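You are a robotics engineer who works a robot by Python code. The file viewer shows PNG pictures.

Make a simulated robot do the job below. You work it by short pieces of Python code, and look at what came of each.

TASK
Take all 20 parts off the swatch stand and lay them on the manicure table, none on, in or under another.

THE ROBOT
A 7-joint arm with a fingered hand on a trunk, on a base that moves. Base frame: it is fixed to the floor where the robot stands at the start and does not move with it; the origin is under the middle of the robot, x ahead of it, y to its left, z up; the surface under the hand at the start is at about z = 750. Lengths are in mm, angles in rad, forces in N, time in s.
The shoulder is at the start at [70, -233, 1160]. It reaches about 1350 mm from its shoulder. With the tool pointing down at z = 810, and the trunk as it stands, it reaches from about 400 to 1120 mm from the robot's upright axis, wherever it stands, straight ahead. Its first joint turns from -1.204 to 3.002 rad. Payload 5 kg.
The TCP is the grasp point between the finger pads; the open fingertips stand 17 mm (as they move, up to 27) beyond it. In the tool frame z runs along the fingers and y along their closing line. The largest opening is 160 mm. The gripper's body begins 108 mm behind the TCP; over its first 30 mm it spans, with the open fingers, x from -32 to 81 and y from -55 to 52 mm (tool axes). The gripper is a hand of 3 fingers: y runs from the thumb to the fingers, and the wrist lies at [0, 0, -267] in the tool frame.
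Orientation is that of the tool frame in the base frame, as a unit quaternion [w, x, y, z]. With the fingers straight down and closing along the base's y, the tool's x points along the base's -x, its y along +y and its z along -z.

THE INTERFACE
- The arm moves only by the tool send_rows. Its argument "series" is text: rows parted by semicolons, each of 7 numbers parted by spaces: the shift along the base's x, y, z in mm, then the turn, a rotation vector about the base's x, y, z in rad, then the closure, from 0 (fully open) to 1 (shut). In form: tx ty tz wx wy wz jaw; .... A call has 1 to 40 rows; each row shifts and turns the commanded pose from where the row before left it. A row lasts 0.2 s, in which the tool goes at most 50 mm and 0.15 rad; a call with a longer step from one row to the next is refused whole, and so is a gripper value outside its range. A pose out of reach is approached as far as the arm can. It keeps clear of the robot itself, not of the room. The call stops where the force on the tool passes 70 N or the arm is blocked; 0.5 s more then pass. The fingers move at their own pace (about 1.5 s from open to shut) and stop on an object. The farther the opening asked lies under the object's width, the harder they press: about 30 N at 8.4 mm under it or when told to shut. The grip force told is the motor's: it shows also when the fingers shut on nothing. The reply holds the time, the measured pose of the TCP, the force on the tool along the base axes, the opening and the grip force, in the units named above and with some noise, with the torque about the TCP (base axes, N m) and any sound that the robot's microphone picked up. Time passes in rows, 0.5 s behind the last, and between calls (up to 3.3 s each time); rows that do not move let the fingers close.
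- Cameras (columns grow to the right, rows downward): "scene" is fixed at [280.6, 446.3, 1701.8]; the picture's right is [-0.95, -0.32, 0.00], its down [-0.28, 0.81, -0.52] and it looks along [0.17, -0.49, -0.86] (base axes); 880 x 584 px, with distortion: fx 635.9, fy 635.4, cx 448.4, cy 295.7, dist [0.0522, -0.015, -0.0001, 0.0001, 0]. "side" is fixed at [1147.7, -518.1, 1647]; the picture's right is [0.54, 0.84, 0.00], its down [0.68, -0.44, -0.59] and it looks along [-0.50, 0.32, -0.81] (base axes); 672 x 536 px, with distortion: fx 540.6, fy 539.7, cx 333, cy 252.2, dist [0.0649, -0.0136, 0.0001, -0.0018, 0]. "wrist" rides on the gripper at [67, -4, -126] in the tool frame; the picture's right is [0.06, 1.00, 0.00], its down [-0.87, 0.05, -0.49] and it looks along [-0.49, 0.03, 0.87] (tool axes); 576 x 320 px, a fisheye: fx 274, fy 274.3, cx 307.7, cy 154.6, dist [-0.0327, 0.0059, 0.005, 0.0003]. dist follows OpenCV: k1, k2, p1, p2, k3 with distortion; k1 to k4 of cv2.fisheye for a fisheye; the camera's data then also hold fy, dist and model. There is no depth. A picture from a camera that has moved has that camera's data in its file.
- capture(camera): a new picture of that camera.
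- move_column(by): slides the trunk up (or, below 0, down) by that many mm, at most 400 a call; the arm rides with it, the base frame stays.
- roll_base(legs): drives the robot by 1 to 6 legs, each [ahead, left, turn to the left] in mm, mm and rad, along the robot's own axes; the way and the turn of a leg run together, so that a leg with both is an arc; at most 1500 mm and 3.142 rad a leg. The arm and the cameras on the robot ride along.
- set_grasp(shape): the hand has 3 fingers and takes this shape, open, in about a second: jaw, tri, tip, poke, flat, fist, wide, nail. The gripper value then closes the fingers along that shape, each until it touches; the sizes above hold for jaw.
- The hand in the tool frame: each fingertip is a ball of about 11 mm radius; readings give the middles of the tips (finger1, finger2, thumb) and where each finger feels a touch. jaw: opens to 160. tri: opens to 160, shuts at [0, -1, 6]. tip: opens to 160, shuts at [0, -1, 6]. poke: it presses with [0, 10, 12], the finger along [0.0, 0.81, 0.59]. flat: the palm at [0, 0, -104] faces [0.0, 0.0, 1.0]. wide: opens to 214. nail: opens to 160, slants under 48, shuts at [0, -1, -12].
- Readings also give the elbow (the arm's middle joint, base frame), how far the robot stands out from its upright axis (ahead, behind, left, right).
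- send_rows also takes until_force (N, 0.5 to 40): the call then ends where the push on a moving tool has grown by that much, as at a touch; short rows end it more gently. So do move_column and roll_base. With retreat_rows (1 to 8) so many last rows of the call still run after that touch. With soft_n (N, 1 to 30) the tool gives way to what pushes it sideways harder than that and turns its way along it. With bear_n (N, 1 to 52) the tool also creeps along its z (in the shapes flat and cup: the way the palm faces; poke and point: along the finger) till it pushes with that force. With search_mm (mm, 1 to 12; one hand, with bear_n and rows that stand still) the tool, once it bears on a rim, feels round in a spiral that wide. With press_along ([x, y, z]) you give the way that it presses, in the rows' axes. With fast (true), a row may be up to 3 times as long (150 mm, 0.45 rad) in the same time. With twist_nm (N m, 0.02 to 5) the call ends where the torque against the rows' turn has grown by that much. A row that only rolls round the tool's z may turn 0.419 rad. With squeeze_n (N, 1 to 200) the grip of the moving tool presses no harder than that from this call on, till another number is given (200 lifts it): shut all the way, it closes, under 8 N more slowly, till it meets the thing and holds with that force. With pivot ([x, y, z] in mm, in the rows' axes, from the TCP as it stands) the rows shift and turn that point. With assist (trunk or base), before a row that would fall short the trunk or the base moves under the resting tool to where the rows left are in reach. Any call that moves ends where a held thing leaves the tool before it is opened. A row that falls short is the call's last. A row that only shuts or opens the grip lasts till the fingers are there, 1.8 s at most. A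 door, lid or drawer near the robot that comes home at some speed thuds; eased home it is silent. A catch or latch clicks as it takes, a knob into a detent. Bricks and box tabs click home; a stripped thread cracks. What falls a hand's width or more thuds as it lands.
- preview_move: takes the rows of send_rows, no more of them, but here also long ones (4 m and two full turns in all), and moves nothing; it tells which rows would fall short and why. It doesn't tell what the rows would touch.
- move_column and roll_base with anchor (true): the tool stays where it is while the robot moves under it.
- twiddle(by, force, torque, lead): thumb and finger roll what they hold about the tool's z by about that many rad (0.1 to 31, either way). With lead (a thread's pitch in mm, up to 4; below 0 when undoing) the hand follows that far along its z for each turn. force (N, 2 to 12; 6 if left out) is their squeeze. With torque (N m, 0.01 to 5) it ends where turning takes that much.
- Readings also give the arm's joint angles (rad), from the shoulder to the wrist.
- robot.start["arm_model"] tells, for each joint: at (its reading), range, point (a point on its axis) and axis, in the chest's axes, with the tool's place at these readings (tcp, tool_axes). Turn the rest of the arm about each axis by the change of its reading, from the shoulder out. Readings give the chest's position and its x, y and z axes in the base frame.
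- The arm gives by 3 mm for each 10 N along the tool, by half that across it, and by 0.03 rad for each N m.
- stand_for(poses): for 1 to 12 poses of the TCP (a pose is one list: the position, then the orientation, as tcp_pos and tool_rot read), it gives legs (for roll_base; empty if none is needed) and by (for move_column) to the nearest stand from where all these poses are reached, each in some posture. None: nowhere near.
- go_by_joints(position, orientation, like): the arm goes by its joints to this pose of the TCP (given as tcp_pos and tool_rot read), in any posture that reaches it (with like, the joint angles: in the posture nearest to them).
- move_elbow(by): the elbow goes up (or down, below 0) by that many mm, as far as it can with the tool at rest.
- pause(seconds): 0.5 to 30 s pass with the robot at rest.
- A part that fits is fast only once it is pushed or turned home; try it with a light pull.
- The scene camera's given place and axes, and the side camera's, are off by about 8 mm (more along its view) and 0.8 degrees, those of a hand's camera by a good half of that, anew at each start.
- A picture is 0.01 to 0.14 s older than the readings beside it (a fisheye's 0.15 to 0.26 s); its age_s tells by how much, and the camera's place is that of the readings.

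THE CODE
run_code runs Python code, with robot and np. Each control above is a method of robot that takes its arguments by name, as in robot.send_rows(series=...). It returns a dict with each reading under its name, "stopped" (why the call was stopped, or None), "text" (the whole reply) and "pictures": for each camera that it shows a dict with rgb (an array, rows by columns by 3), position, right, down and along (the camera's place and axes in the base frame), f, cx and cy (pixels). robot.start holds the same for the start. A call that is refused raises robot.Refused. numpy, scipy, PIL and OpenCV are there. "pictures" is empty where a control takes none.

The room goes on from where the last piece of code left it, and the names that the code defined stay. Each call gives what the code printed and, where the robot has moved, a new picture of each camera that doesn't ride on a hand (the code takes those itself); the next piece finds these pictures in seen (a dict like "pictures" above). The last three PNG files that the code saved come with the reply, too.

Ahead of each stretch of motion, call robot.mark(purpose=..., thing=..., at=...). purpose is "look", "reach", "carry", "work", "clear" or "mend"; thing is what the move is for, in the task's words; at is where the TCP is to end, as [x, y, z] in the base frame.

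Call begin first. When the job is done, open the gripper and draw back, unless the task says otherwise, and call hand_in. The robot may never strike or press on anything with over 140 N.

Request:
begin()

```text
The code runs in /workdir/runs/start0.
time: 0.0
tcp_pos: [674.4, -166.6, 1114.9]
tool_rot: [-0.001, 0.001, 1.0, 0.0]
contact_force: [1.1, 0.8, -0.5]
ft_torque: [0.02, -0.01, 0.01]
gripper_width: 159.8
grasp_force: 0.0
shape: jaw
fingertips: [[15.0, 89.9, 6.4], [-15.8, 90.2, 7.3], [0.3, -91.7, 4.7]]
joint angles: [2.323, 0.611, -1.925, 1.936, -1.461, 0.595, 1.246]
elbow: [428.2, -527.7, 1481.0]
trunk travel left (down, up): [-550.0, 390.0]
robot x, y, heading: [2.4, -1.4, -0.001]
stands out: [736.0, 280.0, 280.0, 622.0]
chest position: [5.4, -4.1, 1159.8]
chest axes: [[1.0, 0.0, -0.004], [0.0, 1.0, 0.0036], [0.004, -0.0036, 1.0]]
at 0 s; pictures: scene, side
```

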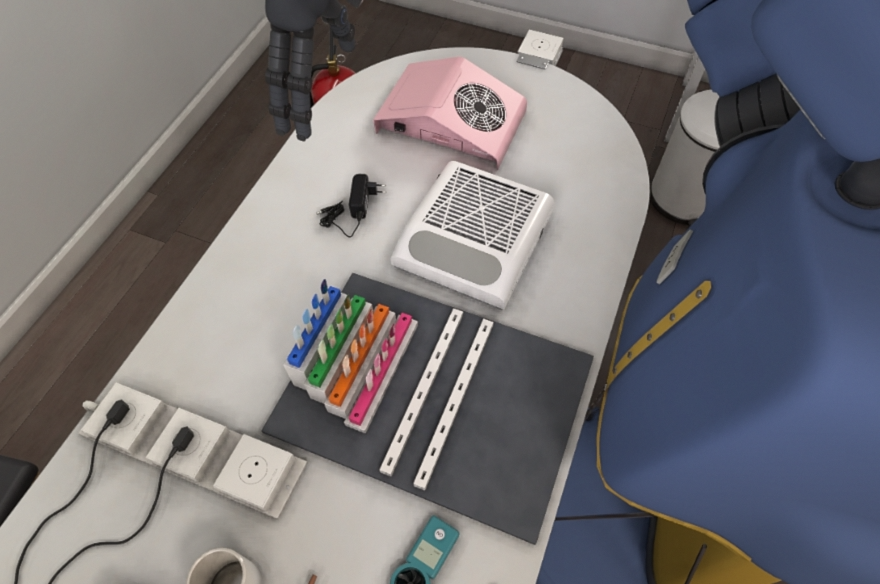

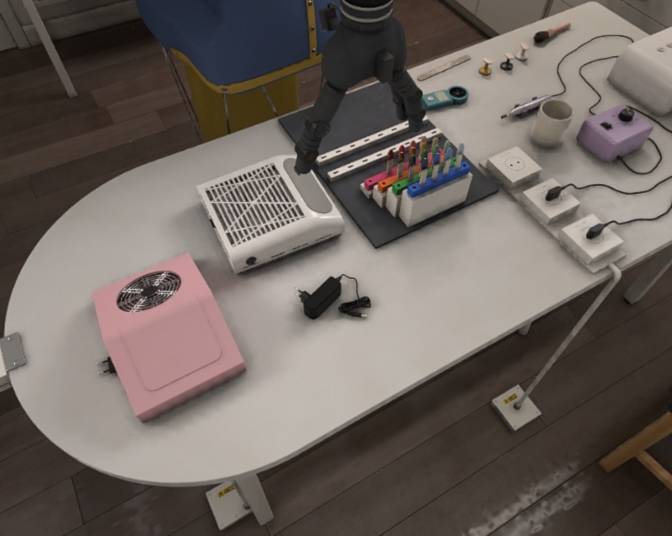

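```python
from PIL import Image
import cv2, json
s=robot.start
print(s.keys())
print(s['text'])
for k,v in s['pictures'].items():
    print(k,{a:b for a,b in v.items() if a!='rgb'})
def crop(p,box,sc,name):
    im=Image.fromarray(p['rgb']).crop(box)
    im=im.resize((int(im.width*sc),int(im.height*sc)),Image.LANCZOS); im.save(name)
crop(s['pictures']['scene'],(260,260,500,500),5,'a.png')
crop(s['pictures']['side'],(340,110,510,250),7,'b.png')
w=robot.capture(camera='wrist')
print(w.keys())
pw=w['pictures']['wrist']
print({a:b for a,b in pw.items() if a!='rgb'})
crop(pw,(0,0,576,320),2,'c.png')
print(s['arm_model'])
```

```text
dict_keys(['stopped', 'text', 'time', 'tcp_pos', 'tool_rot', 'contact_force', 'ft_torque', 'gripper_width', 'grasp_force', 'shape', 'fingertips', 'joint angles', 'elbow', 'trunk travel left (down, up)', 'robot x, y, heading', 'stands out', 'chest position', 'chest axes', 'pictures', 'arm_model'])
time: 0.0
tcp_pos: [674.4, -166.6, 1114.9]
tool_rot: [-0.001, 0.001, 1.0, 0.0]
contact_force: [1.1, 0.8, -0.5]
ft_torque: [0.02, -0.01, 0.01]
gripper_width: 159.8
grasp_force: 0.0
shape: jaw
fingertips: [[15.0, 89.9, 6.4], [-15.8, 90.2, 7.3], [0.3, -91.7, 4.7]]
joint angles: [2.323, 0.611, -1.925, 1.936, -1.461, 0.595, 1.246]
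elbow: [428.2, -527.7, 1481.0]
trunk travel left (down, up): [-550.0, 390.0]
robot x, y, heading: [2.4, -1.4, -0.001]
stands out: [736.0, 280.0, 280.0, 622.0]
chest position: [5.4, -4.1, 1159.8]
chest axes: [[1.0, 0.0, -0.004], [0.0, 1.0, 0.0036], [0.004, -0.0036, 1.0]]
scene {'position': array([ 280.6,  446.3, 1701.8]), 'right': array([-0.9462, -0.3235,  0.    ]), 'down': array([-0.2768,  0.8096, -0.5176]), 'along': array([ 0.1674, -0.4898, -0.8556]), 'f': 635.9, 'cx': 448.4, 'cy': 295.7, 'fy': 635.4, 'dist': array([ 0.0522, -0.015 , -0.0001,  0.0001,  0.    ]), 'model': 'radial', 'age_s': 0.02}
wrist {'position': array([ 607.7, -171.6, 1238.8]), 'right': array([-6.200e-02,  9.981e-01,  6.000e-04]), 'down': array([0.8691, 0.0538, 0.4918]), 'along': array([ 0.4908,  0.031 , -0.8707]), 'f': 274.0, 'cx': 307.7, 'cy': 154.6, 'fy': 274.3, 'dist': array([-0.0327,  0.0059,  0.005 ,  0.0003]), 'model': 'fisheye', 'age_s': 0.196}
side {'position': array([1147.7, -518.1, 1647. ]), 'right': array([0.5389, 0.8424, 0.    ]), 'down': array([ 0.6813, -0.4358, -0.5881]), 'along': array([-0.4954,  0.3169, -0.8088]), 'f': 540.6, 'cx': 333.0, 'cy': 252.2, 'fy': 539.7, 'dist': array([ 0.0649, -0.0136,  0.0001, -0.0018,  0.    ]), 'model': 'radial', 'age_s': 0.023}
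dict_keys(['stopped', 'text', 'taken', 'pictures'])
{'position': array([ 607.7, -171.6, 1238.8]), 'right': array([-6.200e-02,  9.981e-01,  6.000e-04]), 'down': array([0.8691, 0.0538, 0.4918]), 'along': array([ 0.4908,  0.031 , -0.8707]), 'f': 274.0, 'cx': 307.7, 'cy': 154.6, 'fy': 274.3, 'dist': array([-0.0327,  0.0059,  0.005 ,  0.0003]), 'model': 'fisheye', 'age_s': 0.196}
{'at': [2.32373, 0.61139, -1.92492, 1.9354, -1.46102, 0.59568, 1.24634], 'range': [[-1.15192, 2.96706], [-0.40143, 2.56563], [-2.56563, 2.56563], [0.03491, 2.51327], [-1.46608, 1.46608], [-2.00713, 2.00713], [-3.00197, 3.00197]], 'point': [[65.3, -141.1, 1.3], [65.3, -229.0, 1.6], [165.6, -325.4, 96.7], [423.3, -521.3, 322.9], [612.2, -140.1, 304.6], [662.8, -157.4, 227.1], [663.2, -157.8, 172.1]], 'axis': [[0.0, -1.0, 0.0036], [0.6868, -0.0026, -0.7269], [0.5952, -0.572, 0.5644], [-0.4995, 0.2869, 0.8174], [0.7805, -0.2604, 0.5683], [0.3189, 0.9478, -0.0037], [0.0072, -0.0063, -1.0]], 'slides': [False, False, False, False, False, False, False], 'tcp': [664.7, -159.1, -39.7], 'tool_axes': [[-1.0, 0.0, -0.0072], [0.0001, 1.0, -0.0063], [0.0072, -0.0063, -1.0]]}
at 0 s; pictures: a.png, b.png, c.png
```

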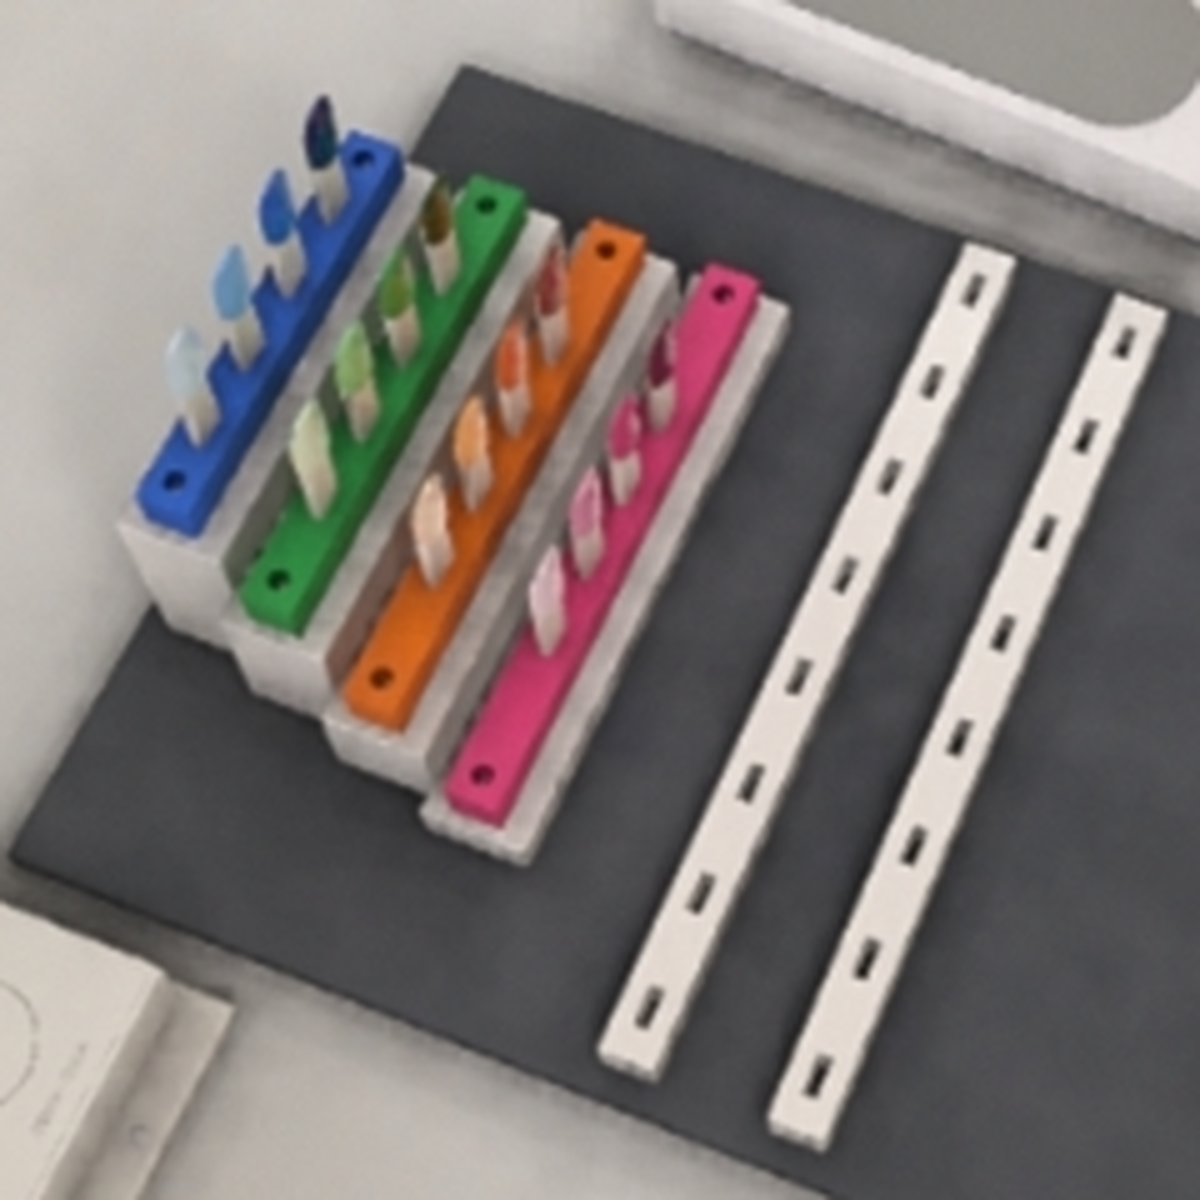

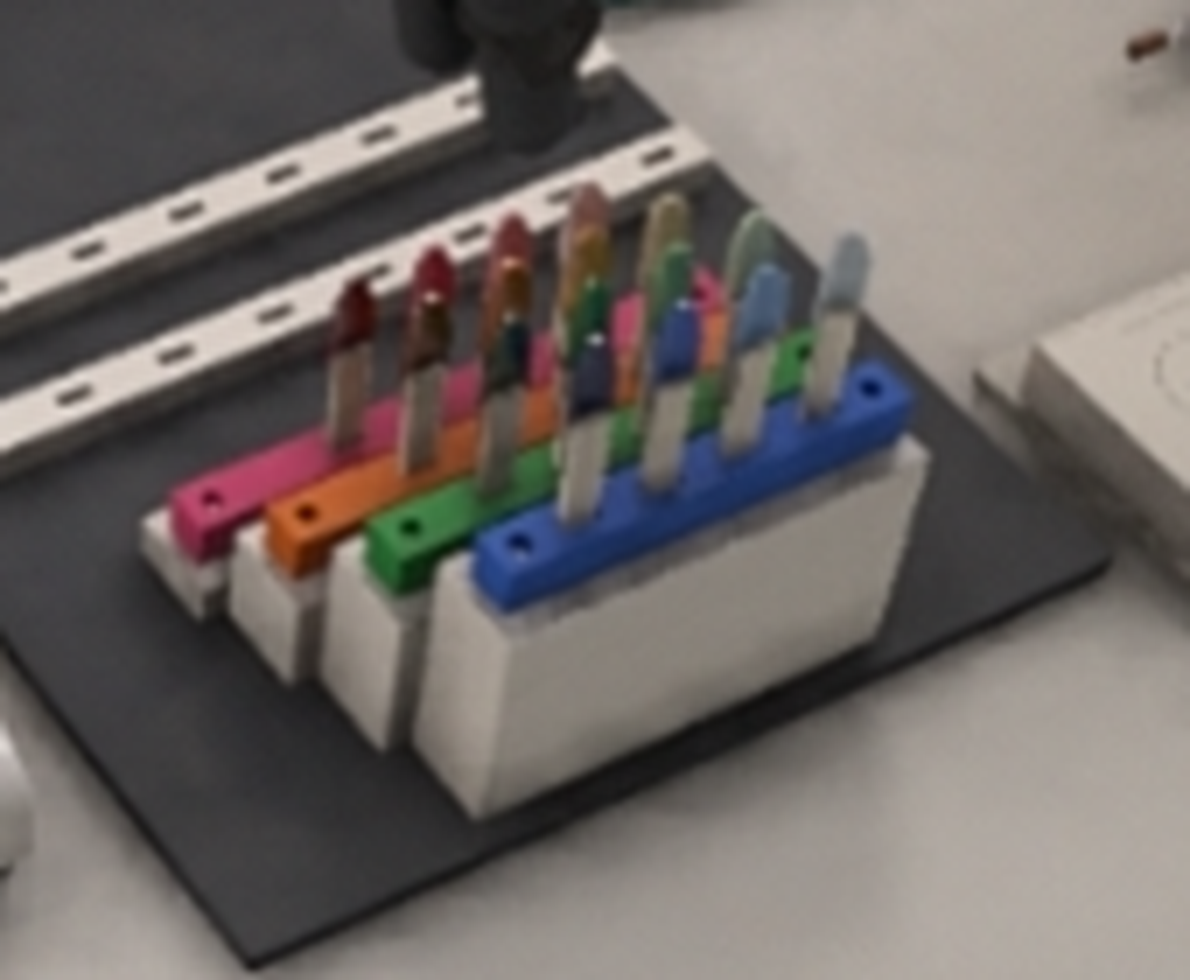

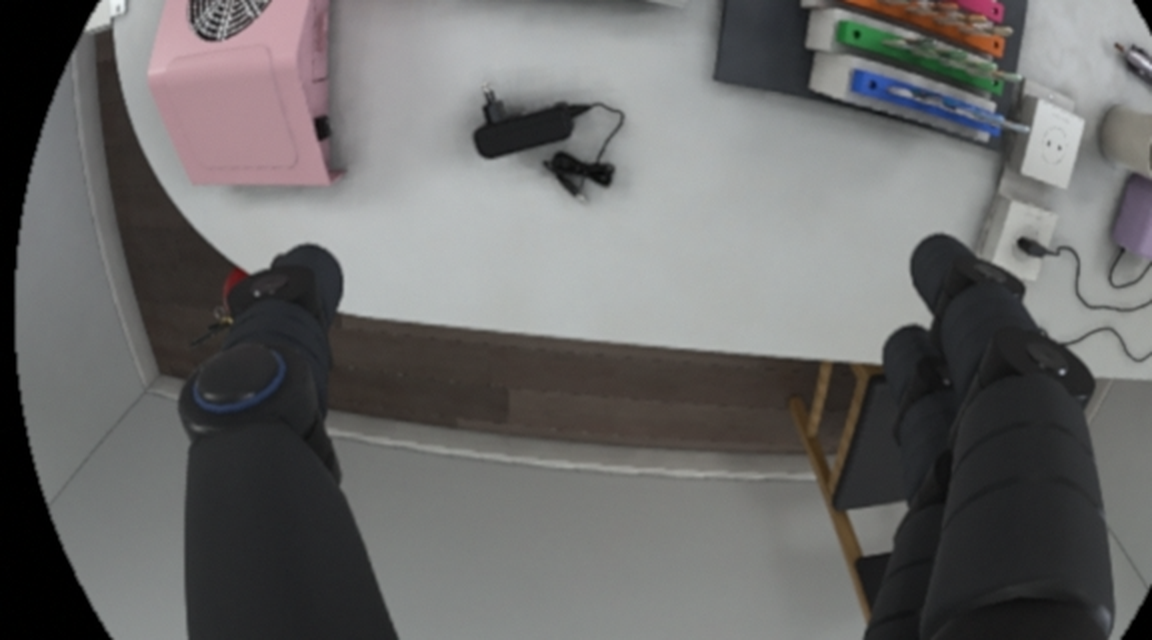

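```python
from scipy.spatial.transform import Rotation as R
from scipy.optimize import least_squares
def K(p): return np.array([[p['f'],0,p['cx']],[0,p['fy'],p['cy']],[0,0,1.]])
def Rm(p): return np.array([p['right'],p['down'],p['along']],float)
def proj(p,X):
    X=np.atleast_2d(np.array(X,float)); c=(X-p['position'])@Rm(p).T
    if p['model']=='fisheye':
        r=np.hypot(c[:,0],c[:,1]); th=np.arctan2(r,c[:,2]); k=p['dist']
        td=th*(1+k[0]*th**2+k[1]*th**4+k[2]*th**6+k[3]*th**8)
        s=td/np.maximum(r,1e-9)
        return np.c_[p['f']*c[:,0]*s+p['cx'],p['fy']*c[:,1]*s+p['cy']]
    return cv2.projectPoints(c.reshape(-1,1,3),np.zeros(3),np.zeros(3),K(p),np.array(p['dist'],float))[0].reshape(-1,2)
def ray(p,uv):
    uv=np.array(uv,float).reshape(-1,1,2)
    if p['model']=='fisheye': n=cv2.fisheye.undistortPoints(uv,K(p),np.array(p['dist'],float))
    else: n=cv2.undistortPoints(uv,K(p),np.array(p['dist'],float))
    n=n.reshape(-1,2); d=np.c_[n,np.ones(len(n))]@Rm(p)
    return d/np.linalg.norm(d,axis=1)[:,None]
def onz(p,uv,z):
    d=ray(p,uv); t=(z-p['position'][2])/d[:,2]
    return p['position']+d*t[:,None]
def tri(obs):
    A=np.zeros((3,3));b=np.zeros(3)
    for p,uv in obs:
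        d=ray(p,uv)[0];M=np.eye(3)-np.outer(d,d);A+=M;b+=M@p['position']
    X=np.linalg.solve(A,b)
    return X,[np.round(proj(p,X)[0]-uv,1) for p,uv in obs]
def avg(cam,n=8):
    ps=[robot.capture(camera=cam)['pictures'][cam] for i in range(n)]
    p=dict(ps[-1]); p['rgb']=np.mean([q['rgb'].astype(float) for q in ps],0).round().astype(np.uint8); return p
S0=avg('scene');D0=avg('side');W0=avg('wrist')
def sc(u,v): return np.array([260+u/5-0.5,260+v/5-0.5])
def sd(u,v): return np.array([340+u/7-0.5,110+v/7-0.5])
np.set_printoptions(precision=1,suppress=True)
pts={'blueR':((362,159),(519,543)),'blueL':((174,482),(870,387)),'greenR':((486,205),(410,526)),'greenL':((278,580),(802,352)),'orR':((605,250),(308,513)),'pinkR':((722,293),(210,498)),
'matc1':((465,66),(250,965)),'matc2':((10,855),(1110,563)),'tipB0':((324,96),(598,335)),'tipB3':((186,326),(850,232)),'tipP0':((672,320),(358,280)),'tipP3':((556,548),(590,183))}
for k,(a,b) in pts.items(): print(k,*tri([(S0,sc(*a)),(D0,sd(*b))]))
def topview(p,z,x0,x1,y0,y1,res,name):
    xs=np.arange(x1,x0,-res);ys=np.arange(y1,y0,-res)
    Y,X=np.meshgrid(ys,xs)
    uv=proj(p,np.c_[X.ravel(),Y.ravel(),np.full(X.size,z)]).reshape(X.shape+(2,)).astype(np.float32)
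    im=cv2.remap(p['rgb'],uv[...,0],uv[...,1],cv2.INTER_CUBIC)
    for x in range(int(np.ceil(x0/100))*100,x1,100):
        r=int((x1-x)/res);cv2.line(im,(0,r),(im.shape[1],r),(255,255,0),1);cv2.putText(im,str(x),(2,r-2),0,0.45,(255,0,0),1)
    for y in range(int(np.ceil(y0/100))*100,y1,100):
        c=int((y1-y)/res);cv2.line(im,(c,0),(c,im.shape[0]),(255,255,0),1);cv2.putText(im,str(y),(c+2,12),0,0.45,(255,0,0),1)
    Image.fromarray(im).save(name)
topview(S0,750,200,1000,-700,700,1,'a.png');topview(D0,750,200,1000,-700,700,1,'b.png')
crop(S0,(275,270,425,440),7,'c.png')
```

```text
blueR [617.9  12.6 858. ] [array([ 1.5, -0.6]), array([1.2, 0.3])]
blueL [624.1 133.5 859.6] [array([ 0.7, -0.2]), array([0.5, 0.1])]
greenR [581.9   4.4 837. ] [array([ 1.8, -0.7]), array([1.4, 0.4])]
greenL [588.8 144.1 838.8] [array([ 1.5, -0.5]), array([1. , 0.2])]
orR [546.5  -3.9 815.3] [array([ 2. , -0.9]), array([1.6, 0.5])]
pinkR [510.3 -12.3 794.2] [array([ 2.3, -1.1]), array([1.8, 0.6])]
matc1 [640.3 -87.5 755.7] [array([ 1.5, -0.6]), array([1.3, 0.4])]
matc2 [657.1 227.1 759.9] [array([-0.1,  0. ]), array([-0.1,  0. ])]
tipB0 [612.   31.5 923.9] [array([ 0.4, -0.2]), array([0.3, 0.1])]
tipB3 [617.1 113.9 923.9] [array([-0.3,  0.1]), array([-0.2, -0. ])]
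tipP0 [506.9  35.9 858.5] [array([ 0.6, -0.3]), array([0.5, 0.2])]
tipP3 [511.4 118.1 860.1] [array([ 0., -0.]), array([-0.,  0.])]
at 0 s; pictures: a.png, b.png, c.png
```

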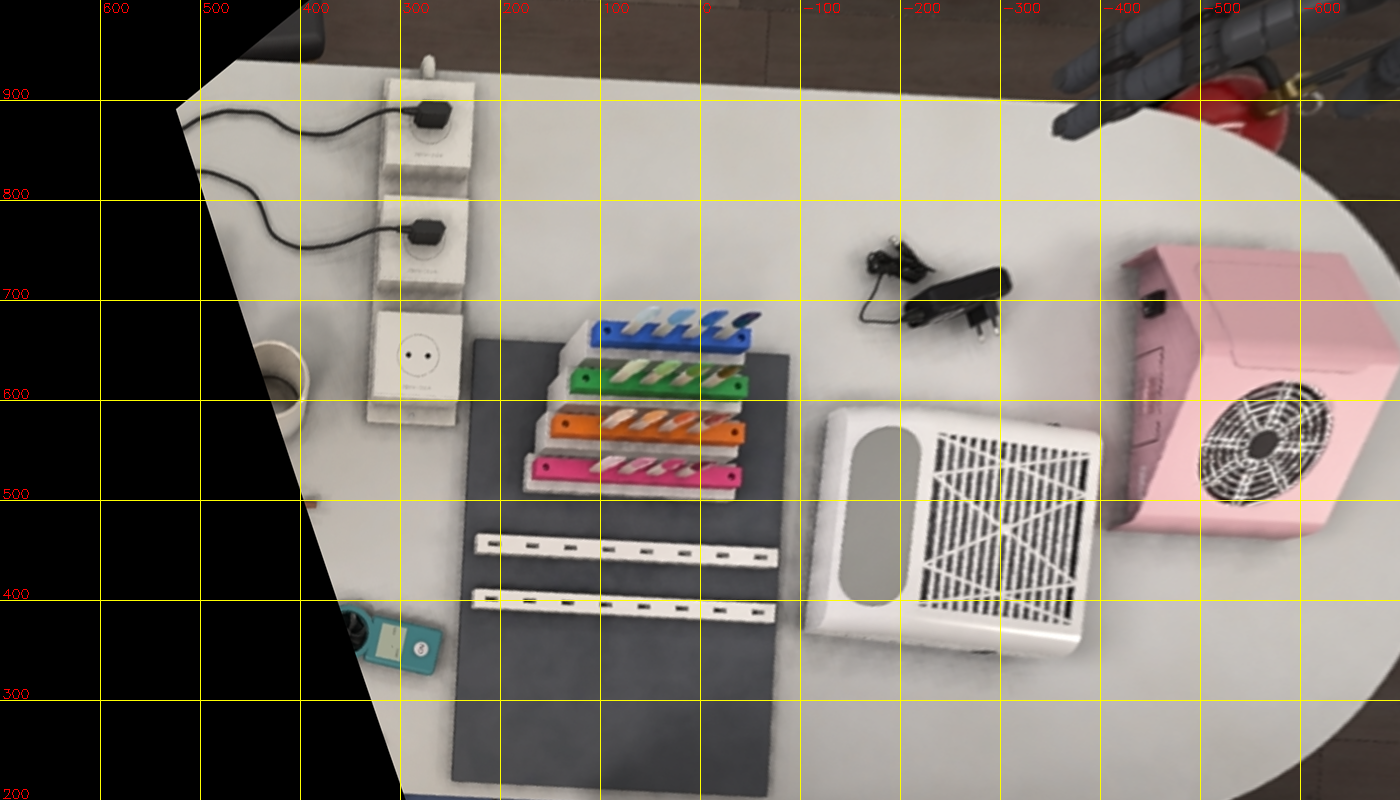

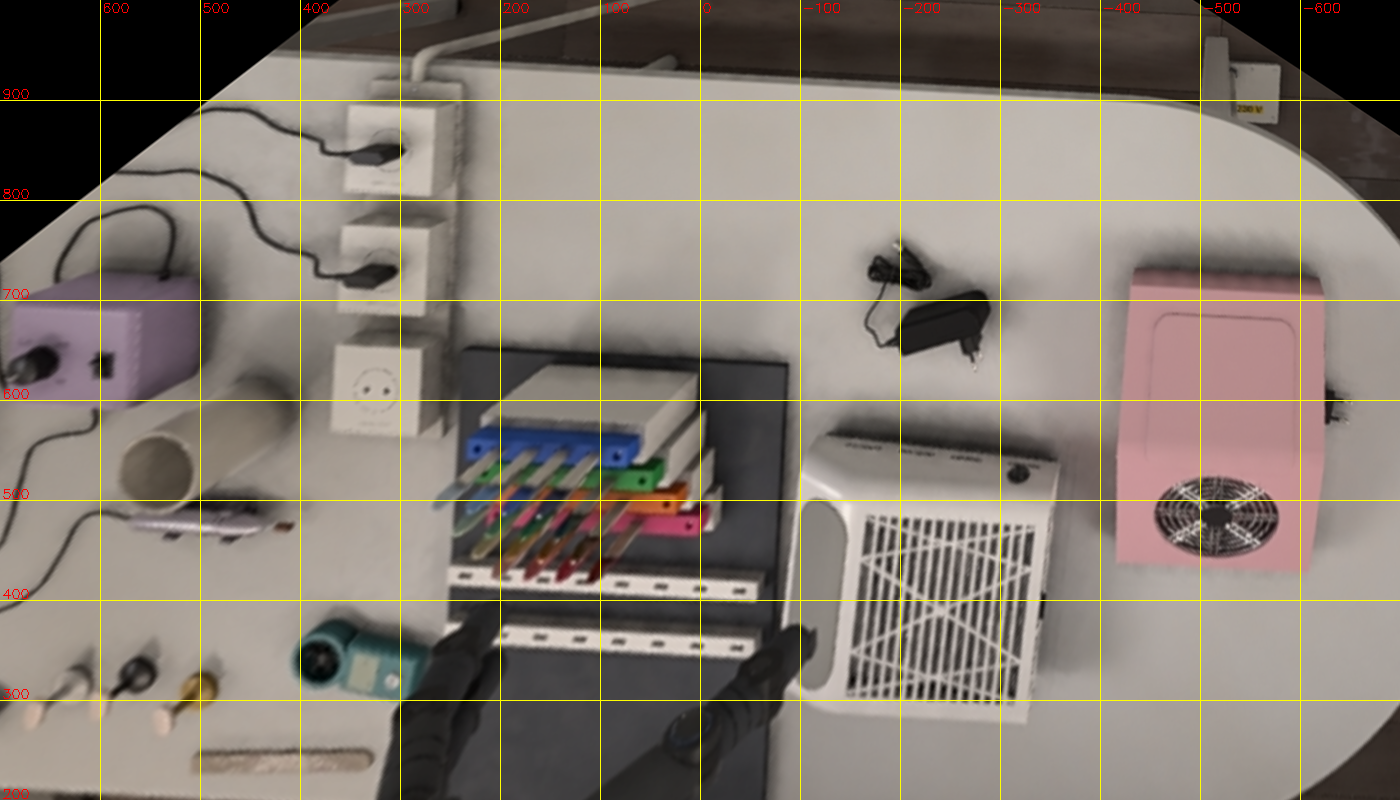

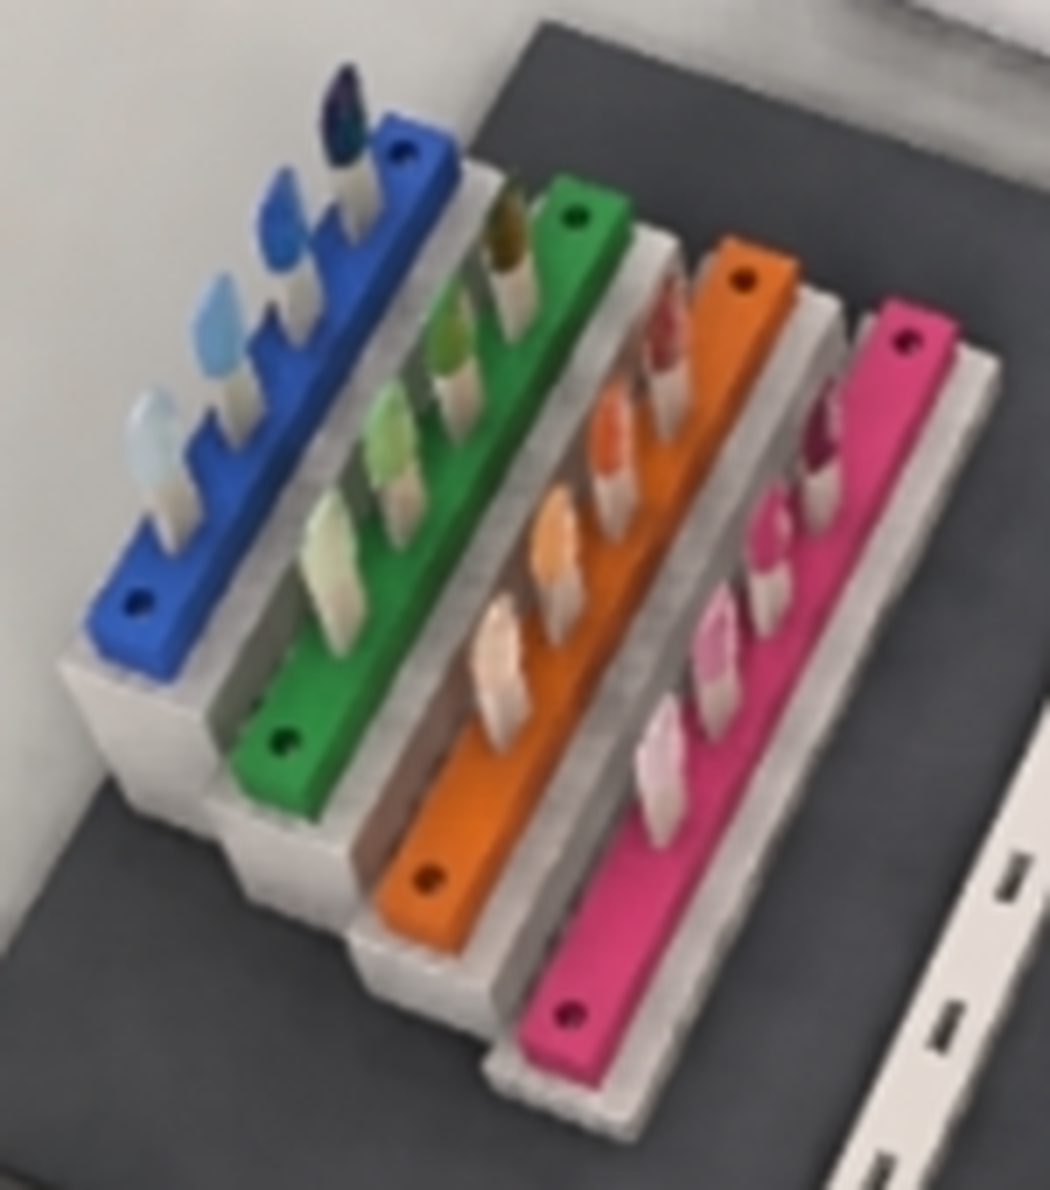

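```python
AM=robot.start['arm_model']
def q2R(q): return R.from_quat([q[1],q[2],q[3],q[0]])
def R2q(r): x=r.as_quat(); return [x[3],x[0],x[1],x[2]]
st=dict(robot.start)
YAW=-0.052
def ori(tilt,yaw=YAW,roll=0.):
    # tool x=-y, y=-x, z=-z ; tilt>0: fingers point to +y (hand on the -y side)
    B=R.from_matrix(np.array([[0,-1,0],[-1,0,0],[0,0,-1.]]).T)
    return R.from_rotvec([0,0,yaw])*R.from_rotvec([0,roll,0])*R.from_rotvec([tilt,0,0])*B
def rowstr(rows): return '; '.join(' '.join('%.4f'%v for v in r) for r in rows)
def prev(poses):
    p=np.array(st['tcp_pos']);r=q2R(st['tool_rot']);rows=[]
    for P,Q in poses:
        rows.append([*(np.array(P)-p),*(Q*r.inv()).as_rotvec(),0.]);p=np.array(P);r=Q
    return robot.preview_move(series=rowstr(rows))
d=np.radians
print(ori(d(40)).as_matrix().round(2).tolist())
for a,b in [(40,-37),(55,-22),(25,-52),(-20,57),(-40,37)]:
    o=prev([([612,31,950],ori(d(a))),([612,31,910],ori(d(a))),([612,31,960],ori(d(a))),([870,170,770],ori(d(b))),([612,114,960],ori(d(a))),([720,-60,770],ori(d(b))),([507,36,900],ori(d(a))),([507,36,845],ori(d(a))),([511,118,845],ori(d(a)))])
    print(a,b,o['text'])
```

```text
[[-0.04, -1.0, 0.03], [-0.77, 0.05, 0.64], [-0.64, 0.0, -0.77]]
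40 -37 would fall short: row 4, 5 (row 4: joint 2, 5 at its end (1 is at the shoulder); short by 46.0 mm and 0.192 rad; another posture of the arm reaches the last pose; with assist the robot looks for a place from which the rows are in reach)
fingertips at the last pose, as now bent (base frame): [[419.0, 116.0, 829.0], [420.0, 139.0, 848.0], [601.0, 117.0, 840.0]]
55 -22 every row is in reach
fingertips at the last pose, as now bent (base frame): [[419.0, 120.0, 828.0], [420.0, 137.0, 852.0], [601.0, 118.0, 841.0]]
25 -52 would fall short: row 4, 5 (row 4: joint 2, 5 at its end (1 is at the shoulder); short by 94.0 mm and 0.367 rad; another posture of the arm reaches the last pose; with assist the robot looks for a place from which the rows are in reach)
fingertips at the last pose, as now bent (base frame): [[419.0, 113.0, 831.0], [420.0, 140.0, 844.0], [601.0, 116.0, 840.0]]
-20 57 every row is in reach
fingertips at the last pose, as now bent (base frame): [[418.0, 107.0, 843.0], [420.0, 135.0, 833.0], [601.0, 112.0, 839.0]]
-40 37 would fall short: row 5 (row 5: the arm would meet the robot's body; short by 22.0 mm and 0.087 rad; another posture of the arm reaches the last pose; with assist the robot looks for a place from which the rows are in reach)
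fingertips at the last pose, as now bent (base frame): [[418.0, 107.0, 848.0], [420.0, 130.0, 829.0], [601.0, 111.0, 840.0]]
at 0 s; pictures: scene, side
```

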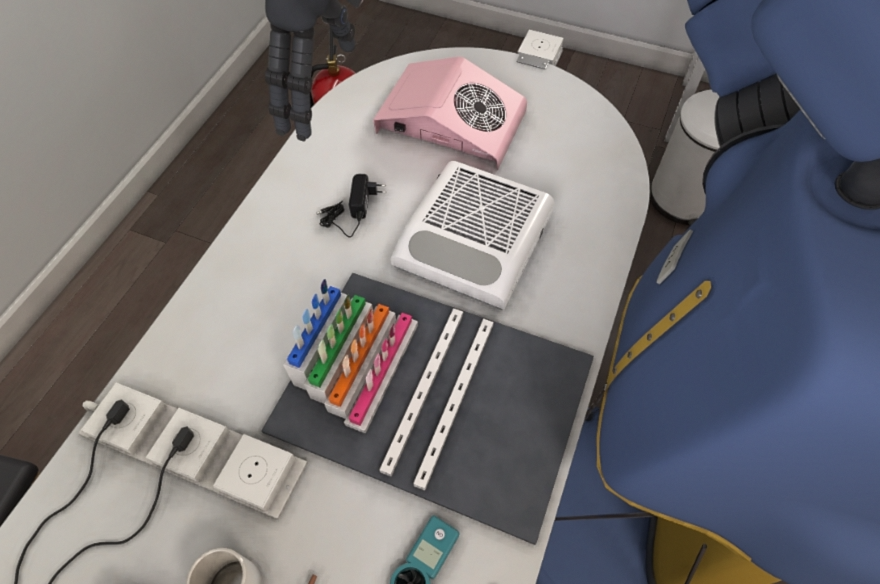

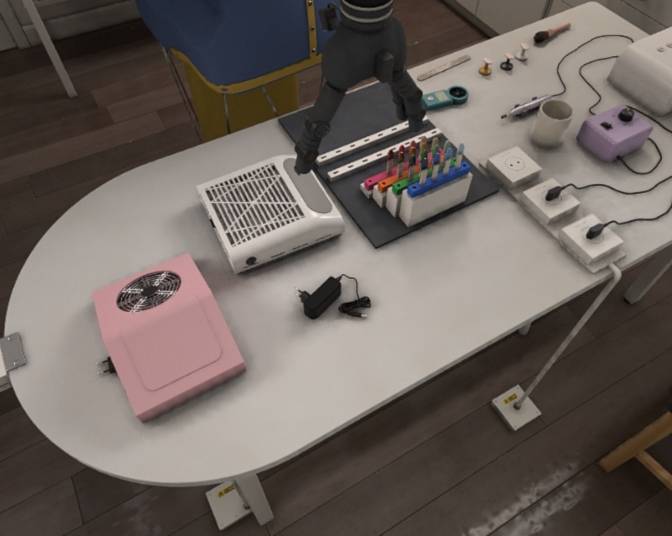

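```python
robot.mark(purpose='reach',thing='swatch stick (blue row, first)',at=[612,31,910])
def upd(o):
    global st
    st={**st,**{k:v for k,v in o.items() if k!='pictures'}}
    return o
o=upd(robot.set_grasp(shape='tip'));print(o['text'])
W1=avg('wrist');S1=avg('scene');D1=avg('side')
crop(W1,(0,0,576,320),2,'a.png');crop(S1,(220,0,400,180),5,'b.png');crop(D1,(270,0,450,200),5,'c.png')
st1=dict(st)
```

```text
time: 0.9
tcp_pos: [674.8, -167.9, 1112.8]
tool_rot: [-0.001, 0.001, 1.0, 0.0]
contact_force: [-0.9, 0.4, 0.0]
ft_torque: [0.01, 0.0, -0.01]
gripper_width: 159.8
grasp_force: 0.0
shape: tip
fingertips: [[15.0, 89.9, 6.4], [-15.8, 90.2, 7.3], [0.3, -91.7, 4.7]]
joint angles: [2.323, 0.613, -1.925, 1.936, -1.461, 0.595, 1.246]
elbow: [429.6, -526.8, 1479.5]
trunk travel left (down, up): [-550.0, 390.0]
robot x, y, heading: [2.4, -1.4, -0.001]
stands out: [736.0, 280.0, 280.0, 623.0]
chest position: [5.4, -4.1, 1159.8]
chest axes: [[1.0, 0.0, -0.004], [0.0, 1.0, 0.0036], [0.004, -0.0036, 1.0]]
at 1 s; pictures: scene, side, a.png, b.png, c.png
```

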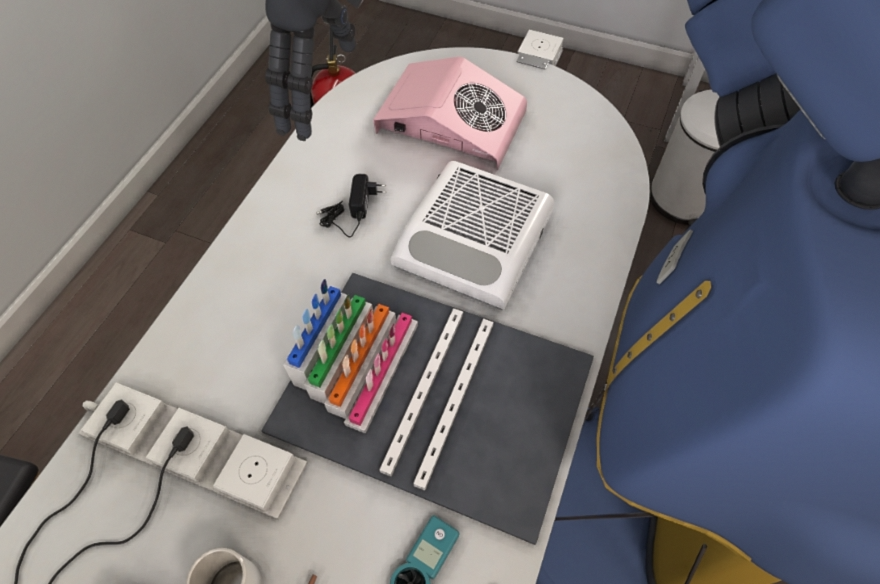

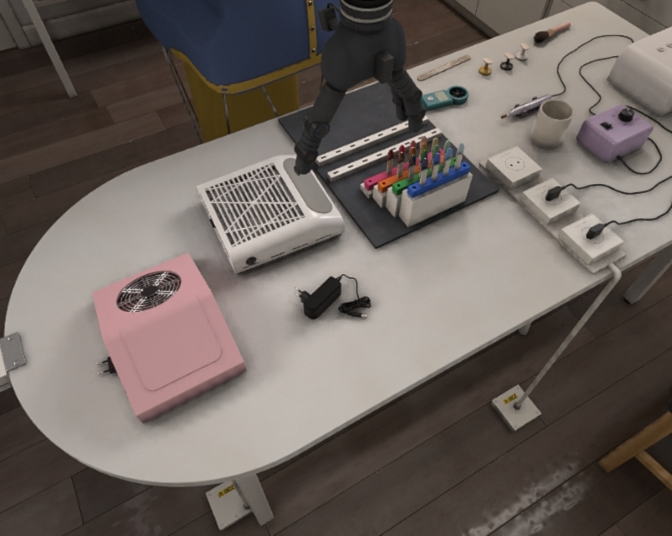

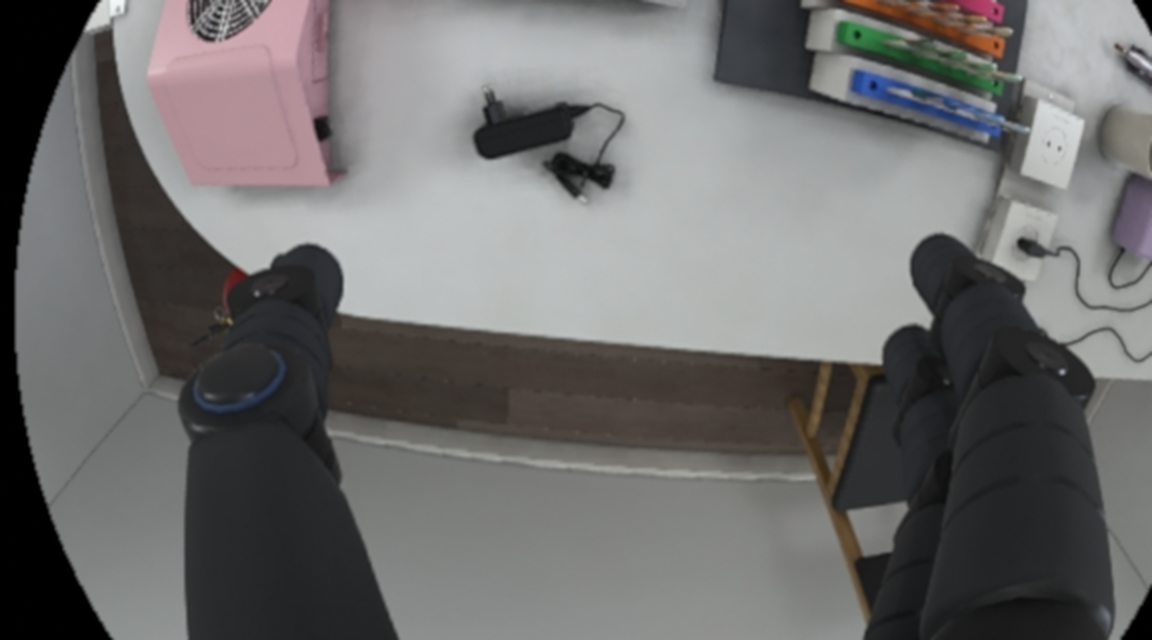

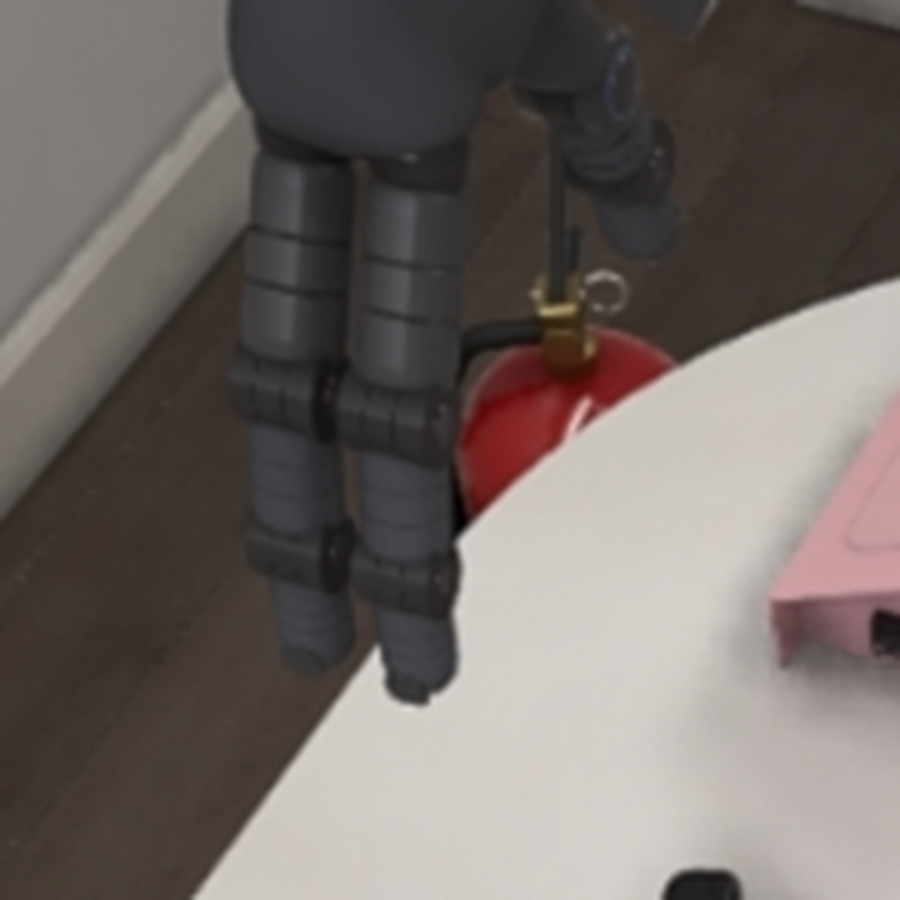

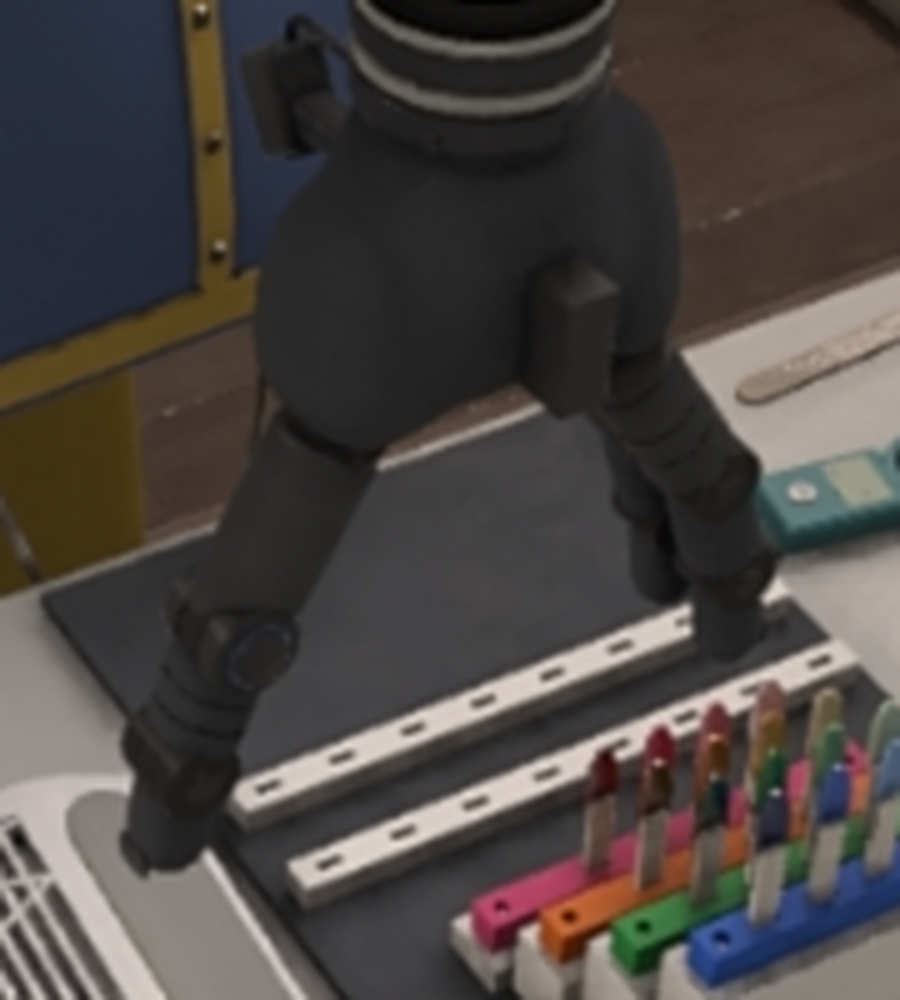

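```python
def ori2(tilt,yaw=YAW,roll=0.): return ori(tilt,yaw,roll)*R.from_rotvec([0,0,np.pi])
for a,b in [(55,-22),(50,-27),(45,-32),(-20,57)]:
  for f in (ori,ori2):
    o=prev([([612,31,950],f(d(a))),([612,31,910],f(d(a))),([612,31,960],f(d(a))),([870,170,770],f(d(b))),([612,114,960],f(d(a))),([720,170,770],f(d(b))),([612,114,960],f(d(a))),([870,-60,770],f(d(b))),([720,-60,770],f(d(b))),([507,36,900],f(d(a))),([507,36,845],f(d(a))),([511,118,845],f(d(a)))])
    print(a,b,f.__name__,o['text'].split('\n')[0])
crop(S1,(300,140,580,330),4,'a.png');crop(D1,(180,130,400,340),5,'b.png')
```

```text
55 -22 ori every row is in reach
55 -22 ori2 would fall short: row 6, 7, 9, 10, 11 (row 6: joint 5, 7 at its end (1 is at the shoulder); short by 208.0 mm and 1.239 rad; another posture of the arm reaches the last pose; with assist the robot looks for a place from which the rows are in reach)
50 -27 ori would fall short: row 4 (row 4: joint 2, 5 at its end (1 is at the shoulder); short by 16.0 mm and 0.07 rad; another posture of the arm reaches the last pose; with assist the robot looks for a place from which the rows are in reach)
50 -27 ori2 would fall short: row 4, 5, 6, 7, 8, 9, 10, 11, 12 (row 4: joint 2, 5 at its end (1 is at the shoulder); short by 17.0 mm and 0.07 rad; another posture of the arm reaches the last pose; with assist the robot looks for a place from which the rows are in reach)
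45 -32 ori would fall short: row 4 (row 4: joint 2, 5 at its end (1 is at the shoulder); short by 30.0 mm and 0.122 rad; another posture of the arm reaches the last pose; with assist the robot looks for a place from which the rows are in reach)
45 -32 ori2 would fall short: row 3, 4, 5, 6, 7, 8, 9, 10, 11, 12 (row 3: joint 5, 7 at its end (1 is at the shoulder); short by 11.0 mm and 0.017 rad; another posture of the arm reaches the last pose; with assist the robot looks for a place from which the rows are in reach)
-20 57 ori every row is in reach
-20 57 ori2 would fall short: row 1, 2, 3, 4, 5, 6, 7, 8, 10, 11, 12 (row 1: joint 5, 7 at its end (1 is at the shoulder); short by 40.0 mm and 0.262 rad; another posture of the arm reaches the last pose; with assist the robot looks for a place from which the rows are in reach)
at 1 s; pictures: scene, side, a.png, b.png
```

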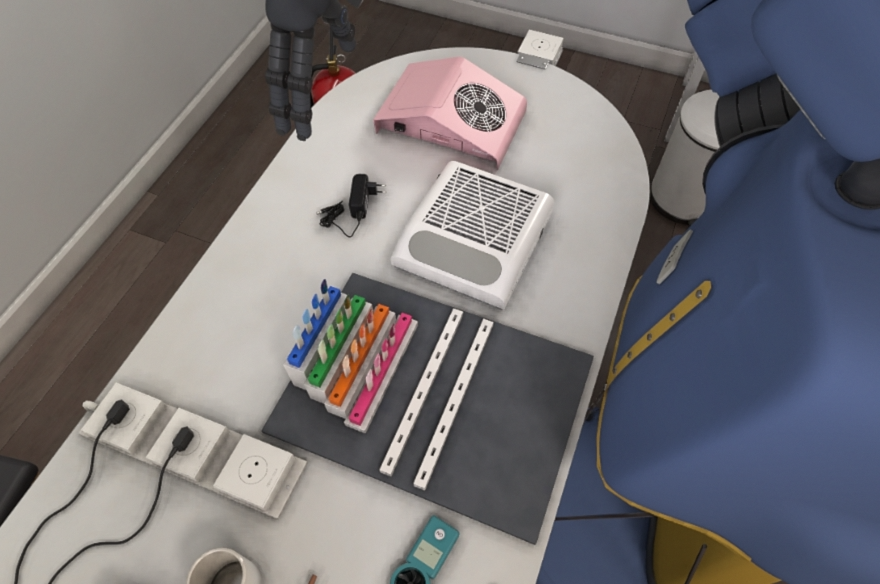

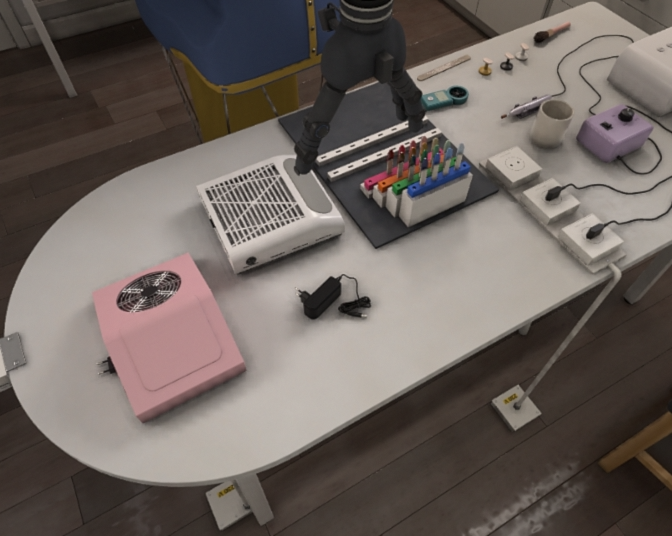

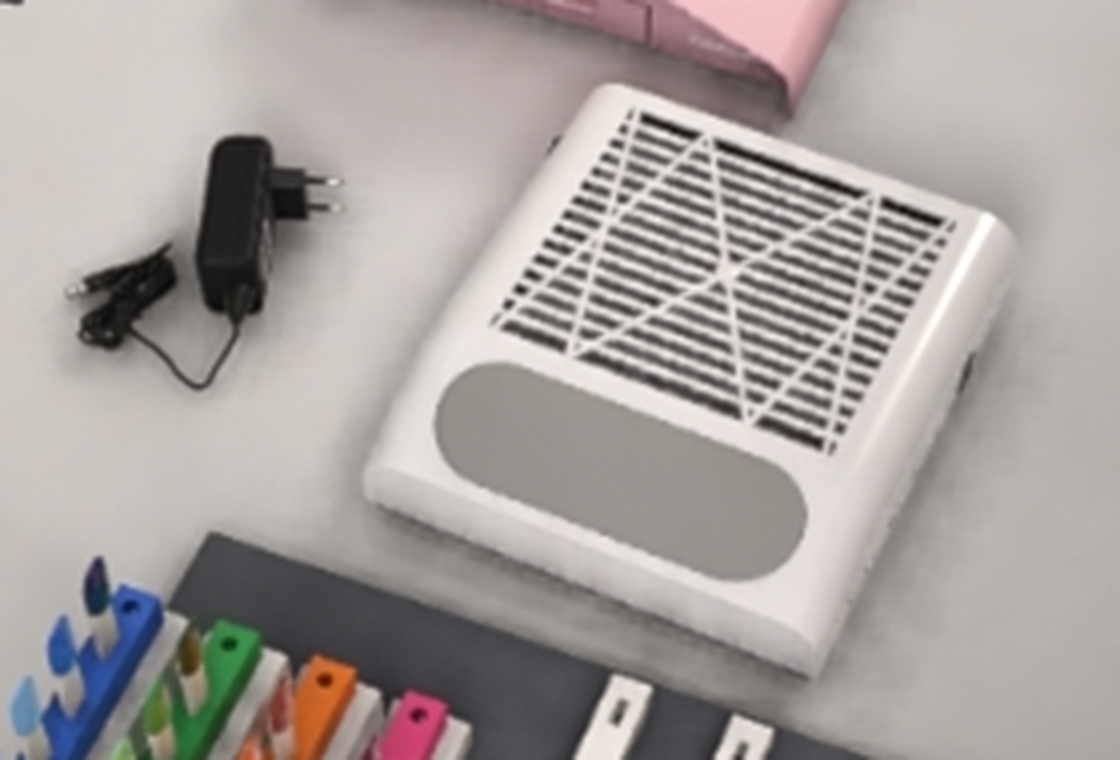

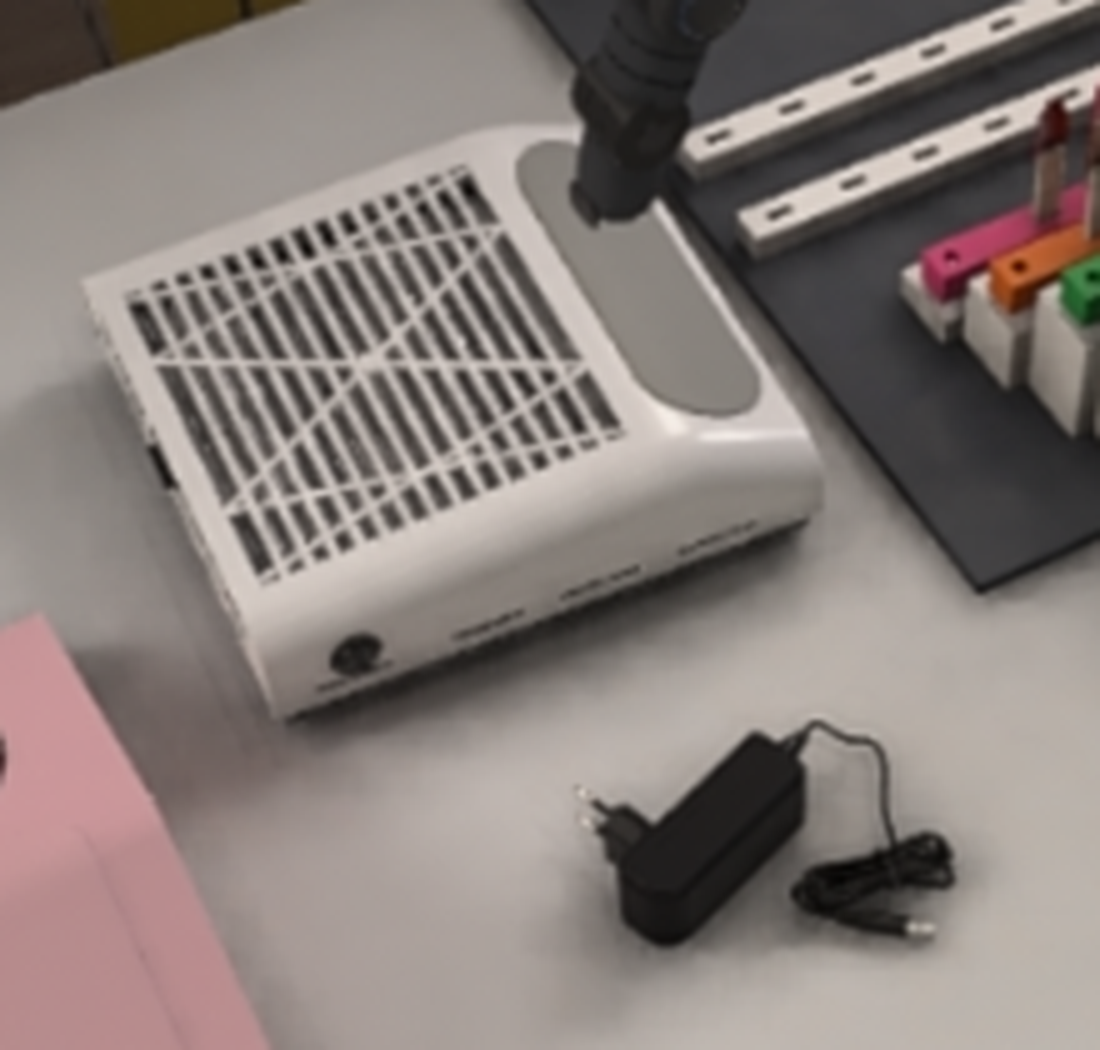

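```python
def a_(u,v): return np.array([300+u/4-0.5,140+v/4-0.5])
def b_(u,v): return np.array([180+u/5-0.5,130+v/5-0.5])
for k,(a,b) in {'centre':((724,272),(368,358)),'g1':((573,352),(585,372)),'g2':((751,424),(503,230)),'g3':((708,136),(226,512)),'g4':((873,194),(156,360)),'ch':((240,138),(660,890)),'usb':((72,290),(925,930))}.items():
    print(k,*tri([(S1,a_(*a)),(D1,b_(*b))]))
```

```text
centre [ 453.7 -257.   819.8] [array([ 3.9, -2.5]), array([3.7, 1.7])]
g1 [ 504.2 -189.1  820.9] [array([ 2.2, -1.2]), array([2. , 0.8])]
g2 [ 419.4 -178.   821.5] [array([ 2.7, -1.6]), array([2.3, 1. ])]
g3 [ 487.  -338.4  810.5] [array([ 3.5, -2.3]), array([3.6, 1.6])]
g4 [ 404.3 -327.8  813.5] [array([ 3.9, -2.8]), array([3.9, 1.9])]
ch [ 705.9 -280.4  785.8] [array([ 0.8, -0.4]), array([0.8, 0.3])]
usb [ 758.3 -194.9  751.9] [array([ 1.6, -0.6]), array([1.6, 0.5])]
at 1 s; pictures: none, as the robot has not moved
```

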